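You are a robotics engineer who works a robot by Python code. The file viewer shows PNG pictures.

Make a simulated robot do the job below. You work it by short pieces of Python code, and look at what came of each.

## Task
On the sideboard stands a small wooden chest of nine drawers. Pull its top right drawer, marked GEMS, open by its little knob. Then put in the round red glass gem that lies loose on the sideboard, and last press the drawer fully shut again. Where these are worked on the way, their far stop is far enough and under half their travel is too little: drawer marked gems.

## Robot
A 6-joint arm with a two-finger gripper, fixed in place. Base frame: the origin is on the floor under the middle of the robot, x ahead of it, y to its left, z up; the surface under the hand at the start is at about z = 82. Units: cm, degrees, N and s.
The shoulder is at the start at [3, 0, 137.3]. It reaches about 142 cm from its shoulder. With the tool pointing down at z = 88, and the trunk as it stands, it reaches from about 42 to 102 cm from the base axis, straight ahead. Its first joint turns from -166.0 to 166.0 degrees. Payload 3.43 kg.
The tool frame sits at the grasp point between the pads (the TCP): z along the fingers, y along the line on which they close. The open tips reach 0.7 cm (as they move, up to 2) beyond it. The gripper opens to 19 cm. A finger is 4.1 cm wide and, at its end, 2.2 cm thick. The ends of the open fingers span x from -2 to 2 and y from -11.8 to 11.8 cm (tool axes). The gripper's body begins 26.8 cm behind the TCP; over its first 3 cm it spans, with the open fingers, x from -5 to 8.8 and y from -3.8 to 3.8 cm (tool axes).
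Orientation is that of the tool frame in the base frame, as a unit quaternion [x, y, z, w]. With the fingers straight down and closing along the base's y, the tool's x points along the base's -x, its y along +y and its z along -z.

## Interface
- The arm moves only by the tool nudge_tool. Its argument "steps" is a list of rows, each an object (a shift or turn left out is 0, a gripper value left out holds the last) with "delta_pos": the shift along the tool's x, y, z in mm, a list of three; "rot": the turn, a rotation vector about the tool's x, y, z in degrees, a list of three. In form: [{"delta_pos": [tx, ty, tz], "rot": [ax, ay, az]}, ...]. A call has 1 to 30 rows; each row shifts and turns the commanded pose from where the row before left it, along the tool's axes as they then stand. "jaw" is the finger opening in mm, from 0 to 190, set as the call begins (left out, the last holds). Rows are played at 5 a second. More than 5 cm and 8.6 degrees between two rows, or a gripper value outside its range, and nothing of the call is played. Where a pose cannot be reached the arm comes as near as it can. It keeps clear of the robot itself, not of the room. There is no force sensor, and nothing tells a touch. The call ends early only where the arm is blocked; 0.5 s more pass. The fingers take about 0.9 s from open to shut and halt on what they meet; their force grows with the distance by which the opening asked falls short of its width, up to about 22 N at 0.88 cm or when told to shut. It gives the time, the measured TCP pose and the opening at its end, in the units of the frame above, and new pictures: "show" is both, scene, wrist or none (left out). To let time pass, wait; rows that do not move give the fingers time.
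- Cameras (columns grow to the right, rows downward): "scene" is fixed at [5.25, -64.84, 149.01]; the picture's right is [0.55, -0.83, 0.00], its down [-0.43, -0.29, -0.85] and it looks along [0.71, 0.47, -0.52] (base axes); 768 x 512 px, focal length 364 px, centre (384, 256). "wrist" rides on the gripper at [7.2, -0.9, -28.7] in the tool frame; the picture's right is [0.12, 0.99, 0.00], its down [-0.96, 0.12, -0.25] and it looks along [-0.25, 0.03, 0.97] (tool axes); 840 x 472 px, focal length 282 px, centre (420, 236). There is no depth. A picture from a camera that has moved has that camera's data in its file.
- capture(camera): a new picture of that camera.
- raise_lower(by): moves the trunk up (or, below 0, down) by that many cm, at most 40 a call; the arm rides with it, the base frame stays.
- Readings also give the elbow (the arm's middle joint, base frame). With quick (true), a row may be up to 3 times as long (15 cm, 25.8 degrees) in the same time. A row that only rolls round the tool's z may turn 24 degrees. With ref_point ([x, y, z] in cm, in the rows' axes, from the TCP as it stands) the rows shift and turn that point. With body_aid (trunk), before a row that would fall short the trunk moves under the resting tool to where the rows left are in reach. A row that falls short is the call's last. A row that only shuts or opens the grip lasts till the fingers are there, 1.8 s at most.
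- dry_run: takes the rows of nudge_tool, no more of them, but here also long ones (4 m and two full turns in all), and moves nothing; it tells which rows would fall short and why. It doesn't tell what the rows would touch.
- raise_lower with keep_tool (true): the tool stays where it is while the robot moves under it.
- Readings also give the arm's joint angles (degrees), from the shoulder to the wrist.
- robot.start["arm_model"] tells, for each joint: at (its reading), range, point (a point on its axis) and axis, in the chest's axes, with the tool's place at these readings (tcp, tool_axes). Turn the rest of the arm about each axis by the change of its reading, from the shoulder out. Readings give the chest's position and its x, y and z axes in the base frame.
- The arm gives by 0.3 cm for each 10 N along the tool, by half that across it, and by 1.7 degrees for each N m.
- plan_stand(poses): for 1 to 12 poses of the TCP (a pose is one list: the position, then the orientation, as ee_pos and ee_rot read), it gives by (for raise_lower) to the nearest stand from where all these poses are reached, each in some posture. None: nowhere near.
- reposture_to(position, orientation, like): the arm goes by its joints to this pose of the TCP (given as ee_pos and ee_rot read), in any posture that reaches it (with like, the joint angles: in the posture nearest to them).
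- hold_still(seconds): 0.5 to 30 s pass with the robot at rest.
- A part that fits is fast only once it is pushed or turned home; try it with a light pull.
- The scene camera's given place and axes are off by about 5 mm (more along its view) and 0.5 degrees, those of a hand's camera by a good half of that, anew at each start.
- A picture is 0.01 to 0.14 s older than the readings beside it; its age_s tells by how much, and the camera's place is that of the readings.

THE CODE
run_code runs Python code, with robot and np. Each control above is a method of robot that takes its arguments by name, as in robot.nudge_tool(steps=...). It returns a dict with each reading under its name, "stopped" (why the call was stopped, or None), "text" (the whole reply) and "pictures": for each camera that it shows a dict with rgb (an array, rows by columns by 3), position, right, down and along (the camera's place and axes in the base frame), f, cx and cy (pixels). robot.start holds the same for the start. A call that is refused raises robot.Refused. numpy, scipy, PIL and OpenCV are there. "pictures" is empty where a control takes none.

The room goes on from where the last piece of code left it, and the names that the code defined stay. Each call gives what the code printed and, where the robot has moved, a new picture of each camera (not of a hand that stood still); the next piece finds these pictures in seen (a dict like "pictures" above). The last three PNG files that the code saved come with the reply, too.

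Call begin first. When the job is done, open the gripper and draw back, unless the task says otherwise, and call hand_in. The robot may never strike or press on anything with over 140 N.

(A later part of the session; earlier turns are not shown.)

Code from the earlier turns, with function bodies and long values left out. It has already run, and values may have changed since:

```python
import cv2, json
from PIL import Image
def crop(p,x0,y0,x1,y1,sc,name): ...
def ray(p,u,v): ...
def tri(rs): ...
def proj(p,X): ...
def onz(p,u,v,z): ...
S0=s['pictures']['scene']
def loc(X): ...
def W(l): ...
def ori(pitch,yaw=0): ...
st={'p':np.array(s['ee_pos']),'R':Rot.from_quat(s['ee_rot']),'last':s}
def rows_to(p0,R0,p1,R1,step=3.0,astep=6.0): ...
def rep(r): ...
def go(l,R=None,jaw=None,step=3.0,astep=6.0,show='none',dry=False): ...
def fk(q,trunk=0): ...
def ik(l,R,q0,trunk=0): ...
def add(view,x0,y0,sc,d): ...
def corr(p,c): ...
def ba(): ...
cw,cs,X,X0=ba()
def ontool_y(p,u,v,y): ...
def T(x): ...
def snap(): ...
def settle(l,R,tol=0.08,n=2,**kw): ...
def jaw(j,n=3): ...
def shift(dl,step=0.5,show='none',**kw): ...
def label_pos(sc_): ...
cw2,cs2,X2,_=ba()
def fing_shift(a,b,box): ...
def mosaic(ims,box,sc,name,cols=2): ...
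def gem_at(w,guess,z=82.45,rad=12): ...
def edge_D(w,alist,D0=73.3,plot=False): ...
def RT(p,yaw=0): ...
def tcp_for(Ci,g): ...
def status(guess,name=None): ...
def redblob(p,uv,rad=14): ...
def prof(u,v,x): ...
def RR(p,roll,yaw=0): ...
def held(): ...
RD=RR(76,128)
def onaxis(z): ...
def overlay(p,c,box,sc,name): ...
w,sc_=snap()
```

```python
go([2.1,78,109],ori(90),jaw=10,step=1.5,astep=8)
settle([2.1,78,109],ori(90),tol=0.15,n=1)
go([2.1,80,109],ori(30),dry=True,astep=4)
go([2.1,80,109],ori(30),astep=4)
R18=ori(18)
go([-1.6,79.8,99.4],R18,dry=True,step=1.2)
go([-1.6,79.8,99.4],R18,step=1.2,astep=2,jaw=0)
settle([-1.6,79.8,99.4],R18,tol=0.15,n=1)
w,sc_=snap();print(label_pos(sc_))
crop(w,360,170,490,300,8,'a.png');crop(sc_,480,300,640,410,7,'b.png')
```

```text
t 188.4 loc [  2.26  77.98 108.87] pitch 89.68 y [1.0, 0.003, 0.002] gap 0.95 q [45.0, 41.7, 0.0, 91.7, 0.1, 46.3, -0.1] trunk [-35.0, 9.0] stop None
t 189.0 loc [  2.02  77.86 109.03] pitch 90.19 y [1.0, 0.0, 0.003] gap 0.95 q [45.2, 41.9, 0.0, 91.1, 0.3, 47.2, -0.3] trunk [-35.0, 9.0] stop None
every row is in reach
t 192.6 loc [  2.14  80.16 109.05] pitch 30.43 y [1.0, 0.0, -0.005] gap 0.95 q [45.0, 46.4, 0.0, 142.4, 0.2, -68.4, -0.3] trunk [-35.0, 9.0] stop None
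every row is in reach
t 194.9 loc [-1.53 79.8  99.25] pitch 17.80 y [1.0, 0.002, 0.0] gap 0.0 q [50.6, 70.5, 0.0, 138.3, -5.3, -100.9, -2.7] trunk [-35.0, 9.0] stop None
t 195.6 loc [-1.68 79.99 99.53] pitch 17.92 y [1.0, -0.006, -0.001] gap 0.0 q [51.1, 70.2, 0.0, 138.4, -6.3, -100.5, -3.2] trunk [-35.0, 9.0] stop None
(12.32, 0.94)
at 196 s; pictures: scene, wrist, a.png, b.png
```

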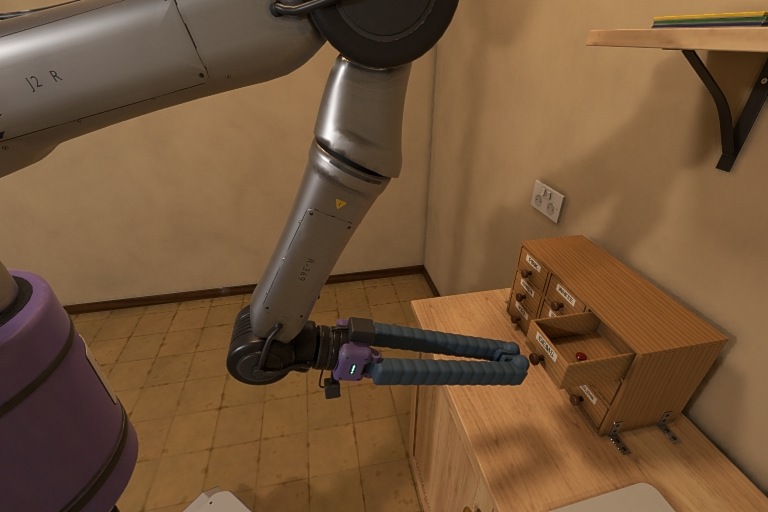

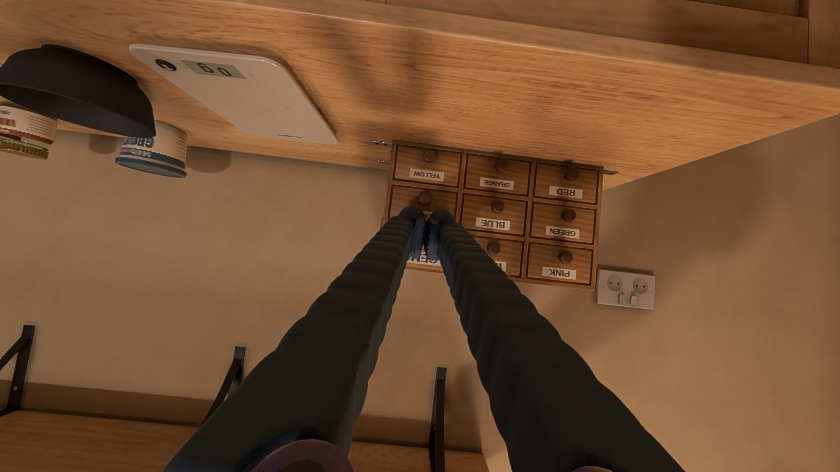

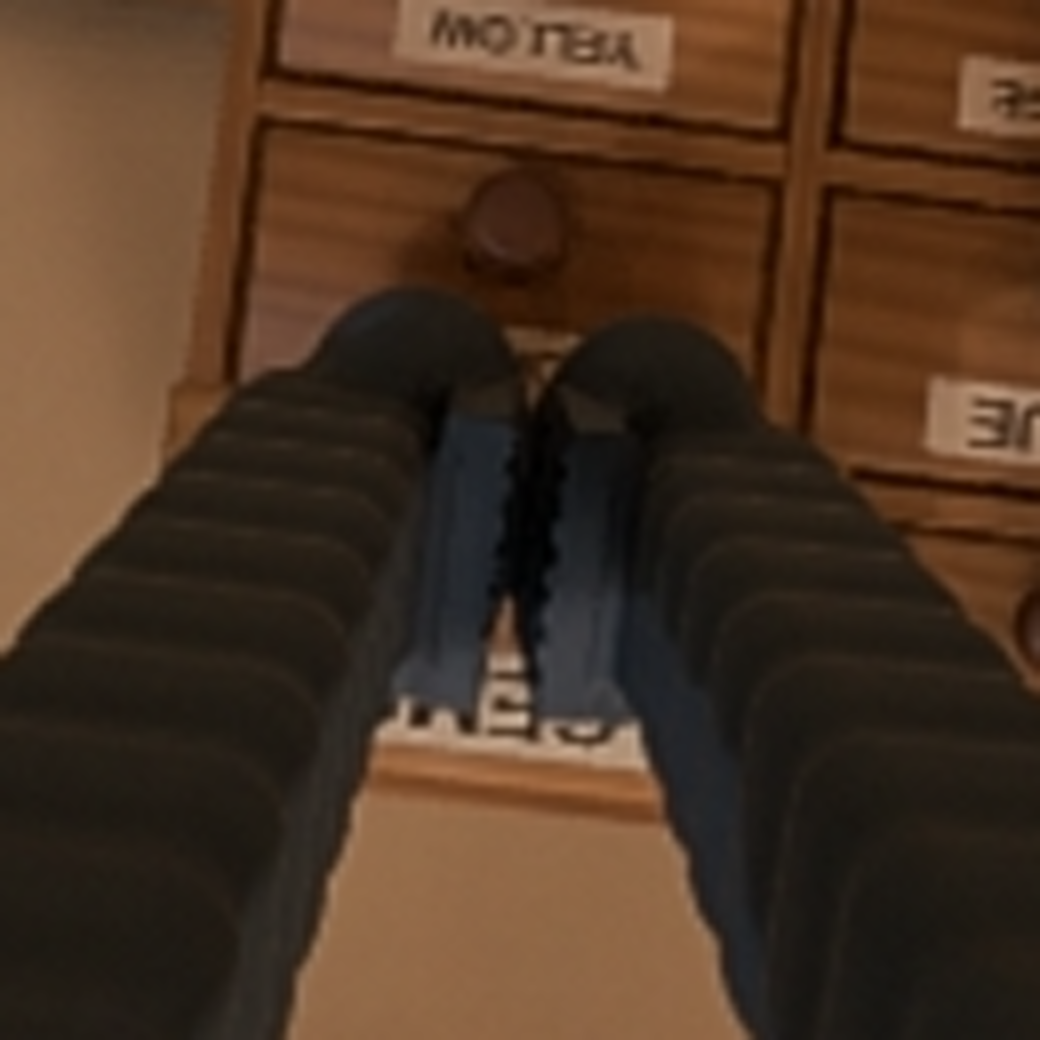

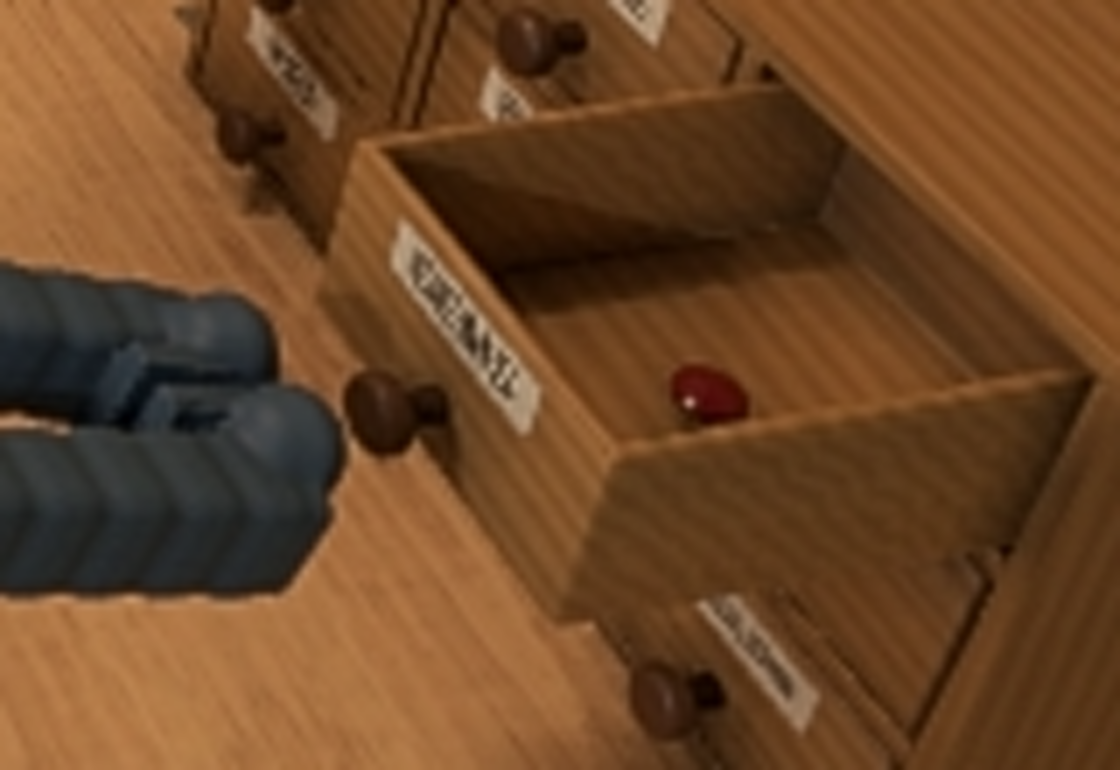

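```python
go([-1.6,86,99.45],R18,step=0.35)
w,sc_=snap();print(label_pos(sc_))
crop(sc_,510,300,670,410,7,'a.png')
go([-1.6,93.6,99.45],R18,step=0.35)
w,sc_=snap();print(label_pos(sc_))
crop(sc_,540,300,660,410,9,'b.png')
```

```text
t 199.4 loc [-1.55 86.08 99.51] pitch 17.85 y [1.0, -0.002, -0.001] gap 0.0 q [49.7, 68.1, 0.0, 131.5, -4.4, -91.7, -1.6] trunk [-35.0, 9.0] stop None
(8.5, 0.94)
t 204.3 loc [-1.65 93.5  99.18] pitch 17.84 y [1.0, 0.0, -0.001] gap 0.0 q [49.2, 67.1, 0.0, 122.0, -4.0, -81.1, -0.7] trunk [-35.0, 9.0] stop None
(0.82, 0.96)
at 204 s; pictures: scene, wrist, a.png, b.png
```

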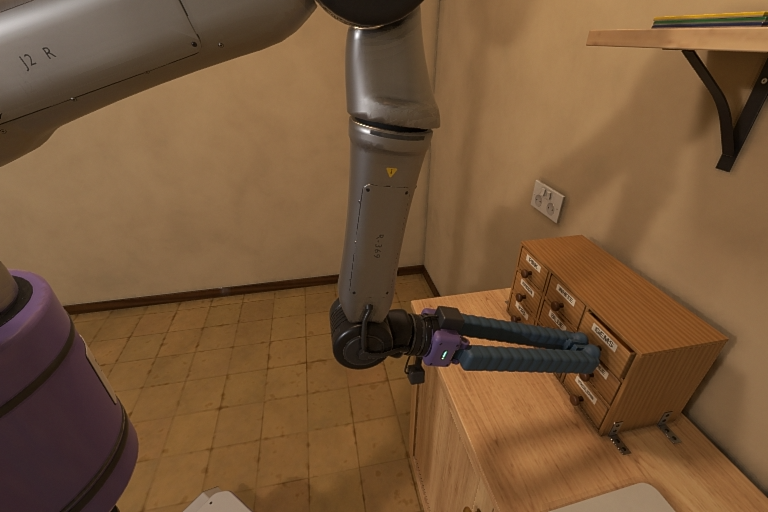

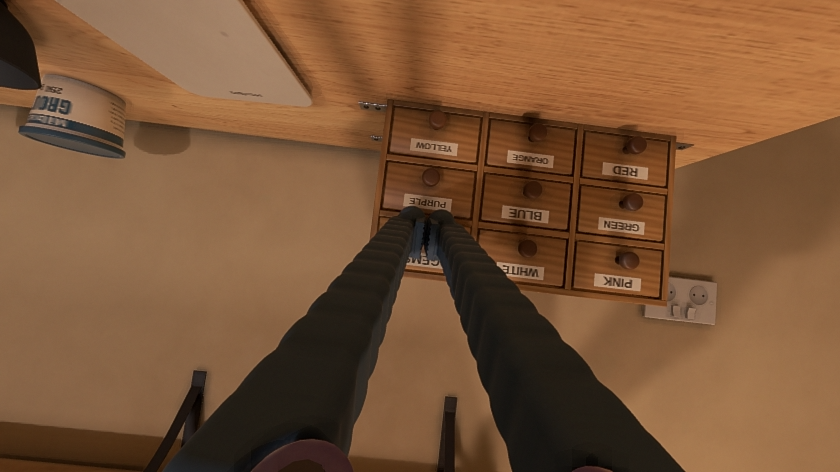

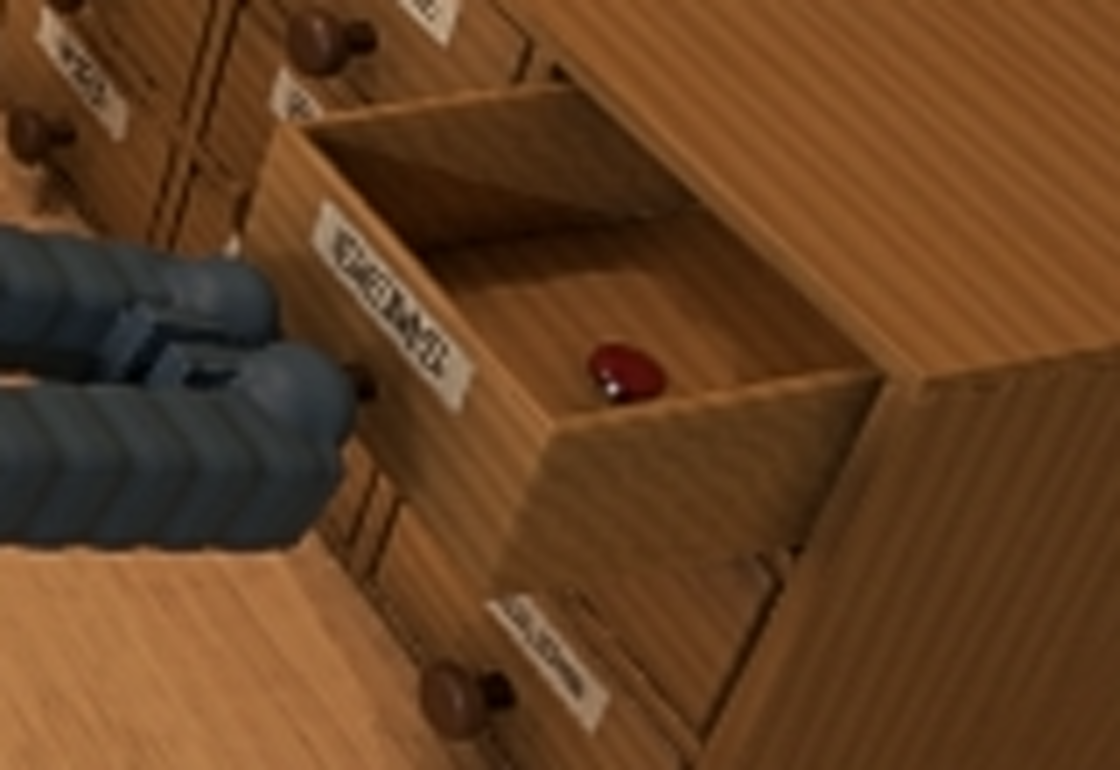

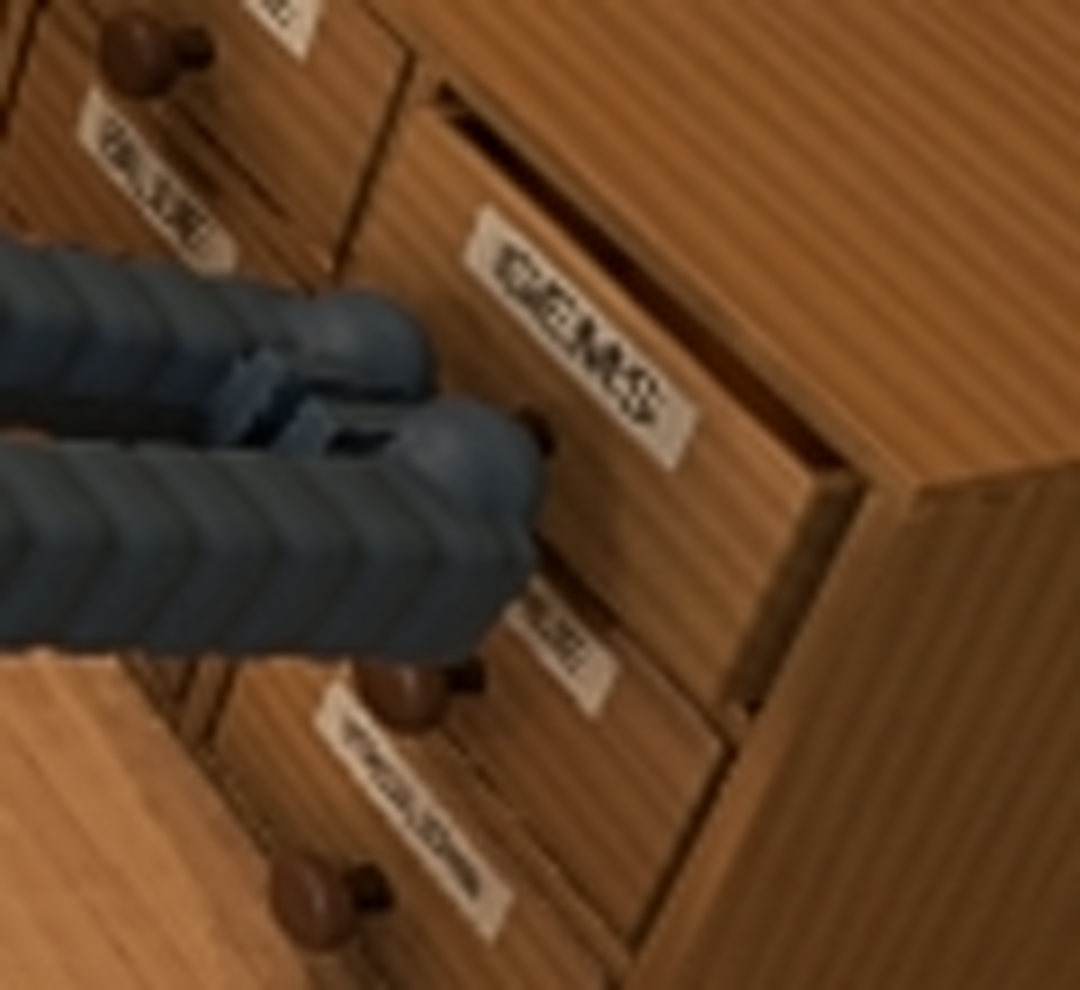

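```python
prev=0.82
for d in (0.6,0.3,0.3,0.25):
    shift([0,d,0],0.1);w,sc_=snap();tv=label_pos(sc_);print('   ',tv)
    if prev-tv[0]<0.04 and tv[0]<0.1:break
    prev=tv[0]
shift([0,-5,0],0.5)
go([-1.6,84,103],ori(24),step=1.5,astep=2)
go([-1.6,83,110],ori(30),step=1.5,astep=2,jaw=100)
r=robot.hold_still(seconds=2);rep(r)
w,sc_=snap();print('final',label_pos(sc_))
mosaic([S0,sc_],(495,230,665,450),4,'a.png')
crop(w,350,110,600,280,5,'b.png')
```

```text
t 206.1 loc [-1.68 94.2  99.19] pitch 17.84 y [1.0, 0.0, -0.001] gap 0.0 q [49.2, 67.0, 0.0, 121.1, -4.0, -80.2, -0.6] trunk [-35.0, 9.0] stop None
    (0.12, 0.94)
t 206.9 loc [-1.7  94.39 99.28] pitch 17.70 y [1.0, -0.002, 0.0] gap 0.0 q [49.2, 67.1, 0.0, 120.8, -4.1, -80.0, -0.6] trunk [-35.0, 9.0] stop None
    (-0.0, 0.99)
t 207.6 loc [-1.72 94.41 99.28] pitch 17.76 y [1.0, -0.003, -0.0] gap 0.0 q [49.2, 67.1, 0.0, 120.7, -4.2, -80.0, -0.6] trunk [-35.0, 9.0] stop None
    (-0.0, 0.99)
t 210.0 loc [-1.68 89.65 99.38] pitch 17.95 y [1.0, 0.002, -0.001] gap 0.0 q [49.5, 67.3, 0.0, 126.8, -4.2, -86.1, -1.1] trunk [-35.0, 9.0] stop None
t 211.4 loc [ -1.58  84.16 102.84] pitch 24.19 y [1.0, 0.009, 0.001] gap 0.0 q [49.7, 59.2, 0.0, 136.3, -4.1, -81.5, -1.1] trunk [-35.0, 9.0] stop None
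t 212.9 loc [ -1.61  82.93 109.92] pitch 30.04 y [1.0, -0.006, -0.0] gap 10.01 q [50.1, 45.3, 0.0, 139.0, -5.3, -64.3, -0.5] trunk [-35.0, 9.0] stop None
t 214.9 loc [ -1.65  82.94 109.92] pitch 30.04 y [1.0, -0.006, -0.0] gap 10.01 q [50.1, 45.3, 0.0, 139.0, -5.3, -64.4, -0.5] trunk [-35.0, 9.0] stop None
final (-0.0, 0.95)
at 215 s; pictures: scene, wrist, a.png, b.png
```

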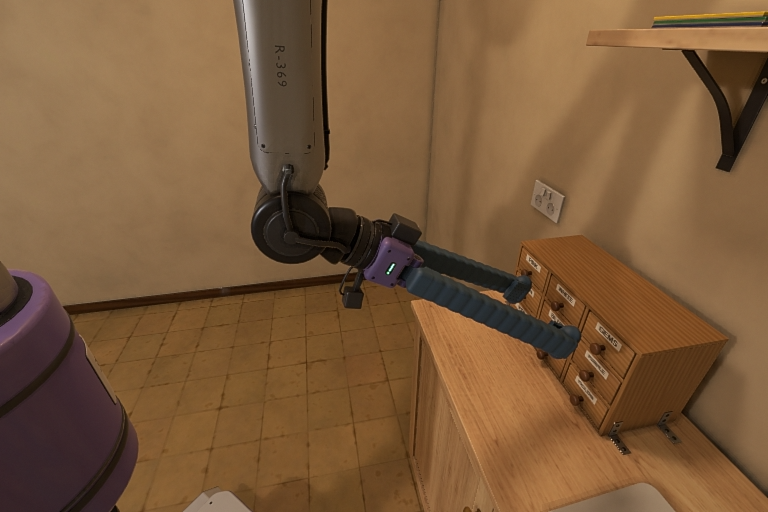

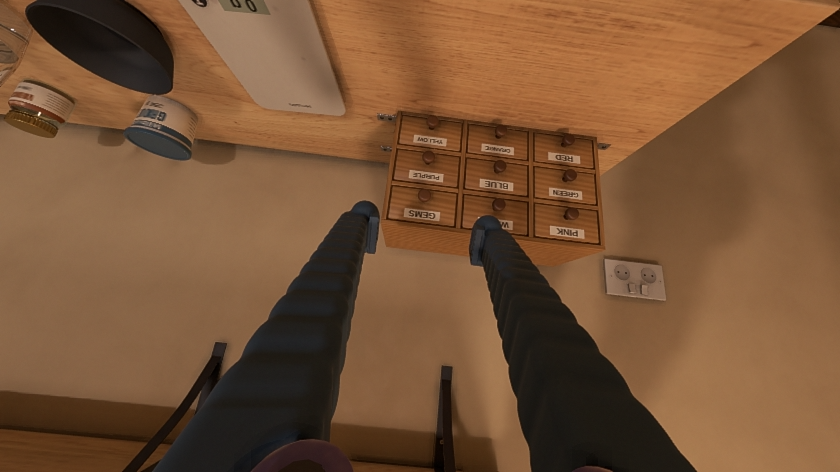

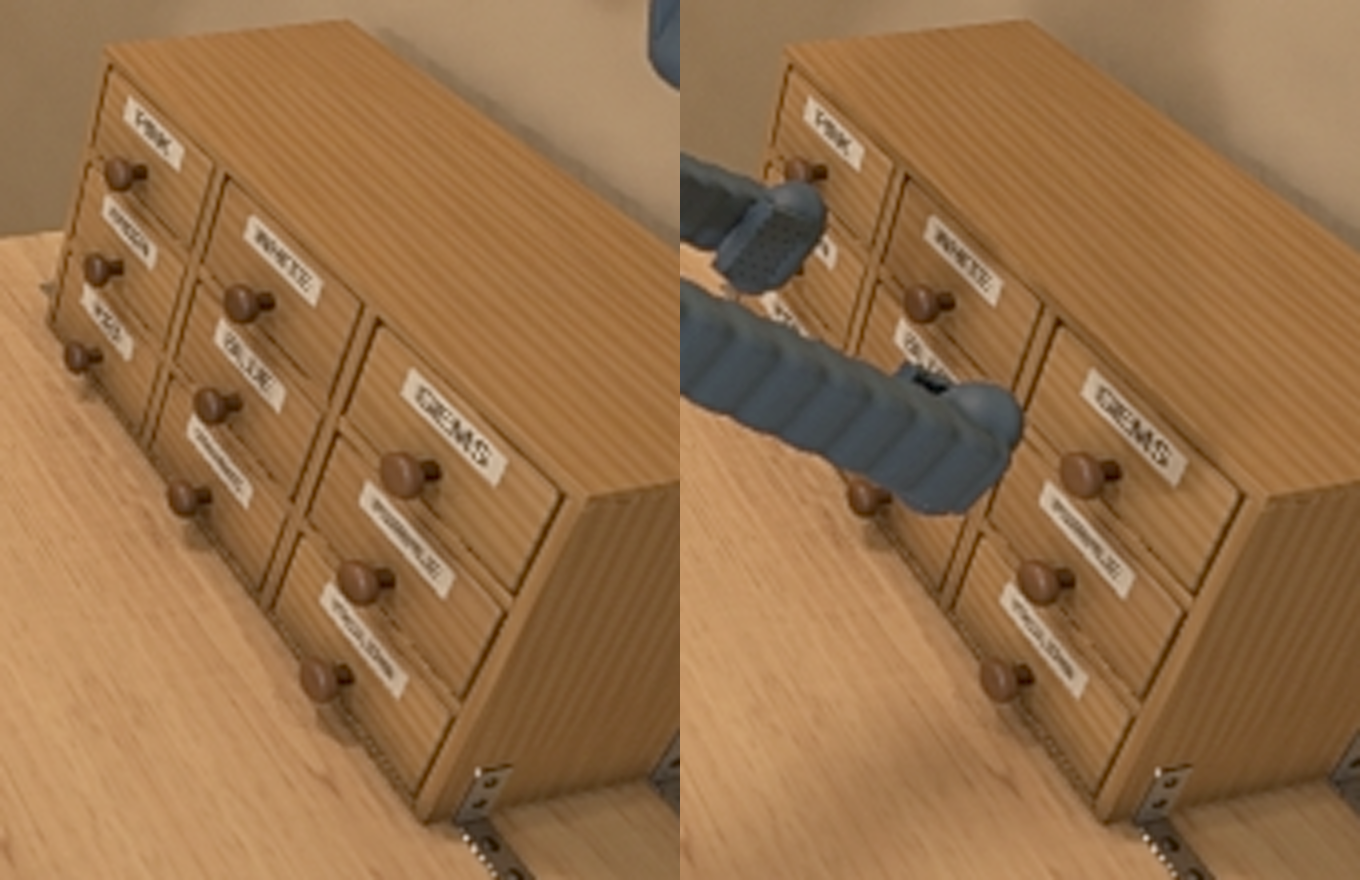

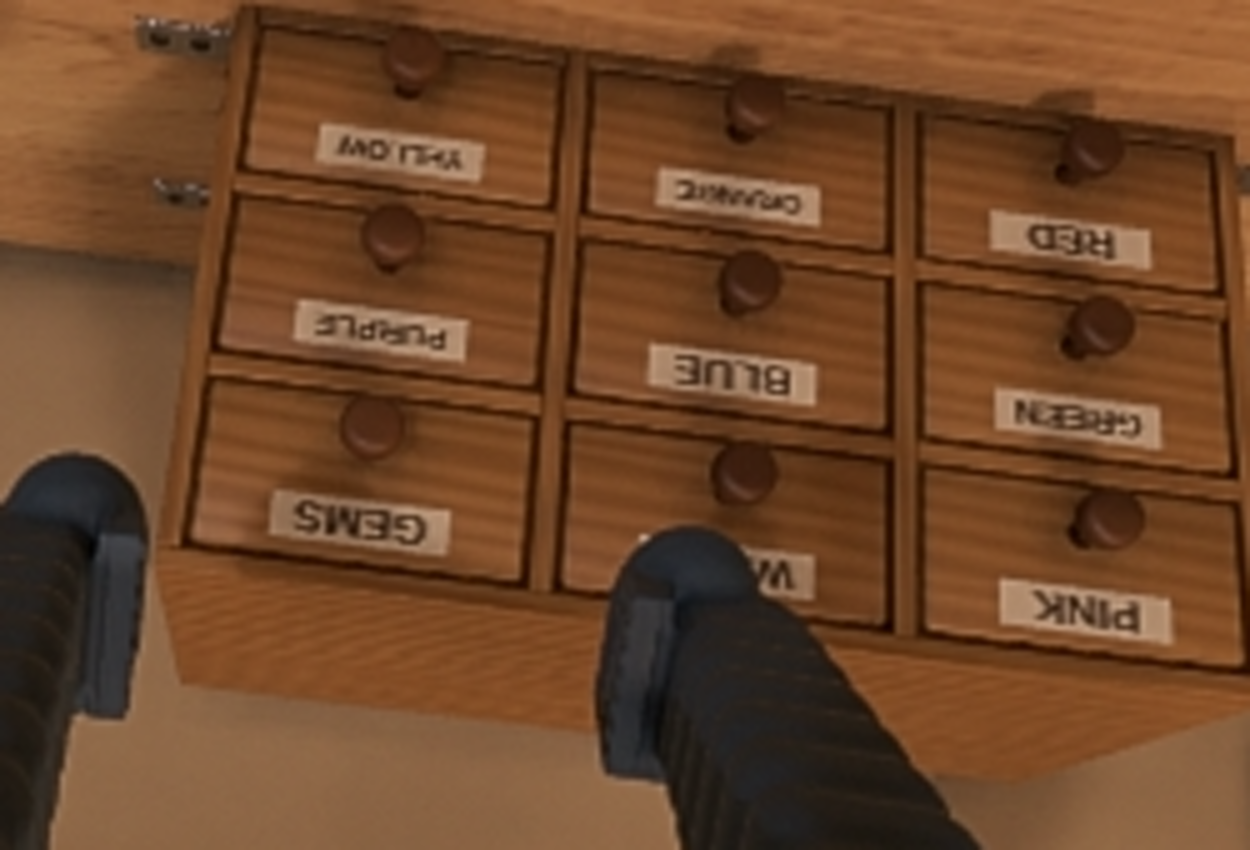

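Request:
hand_in()

```text
Handed in.
```

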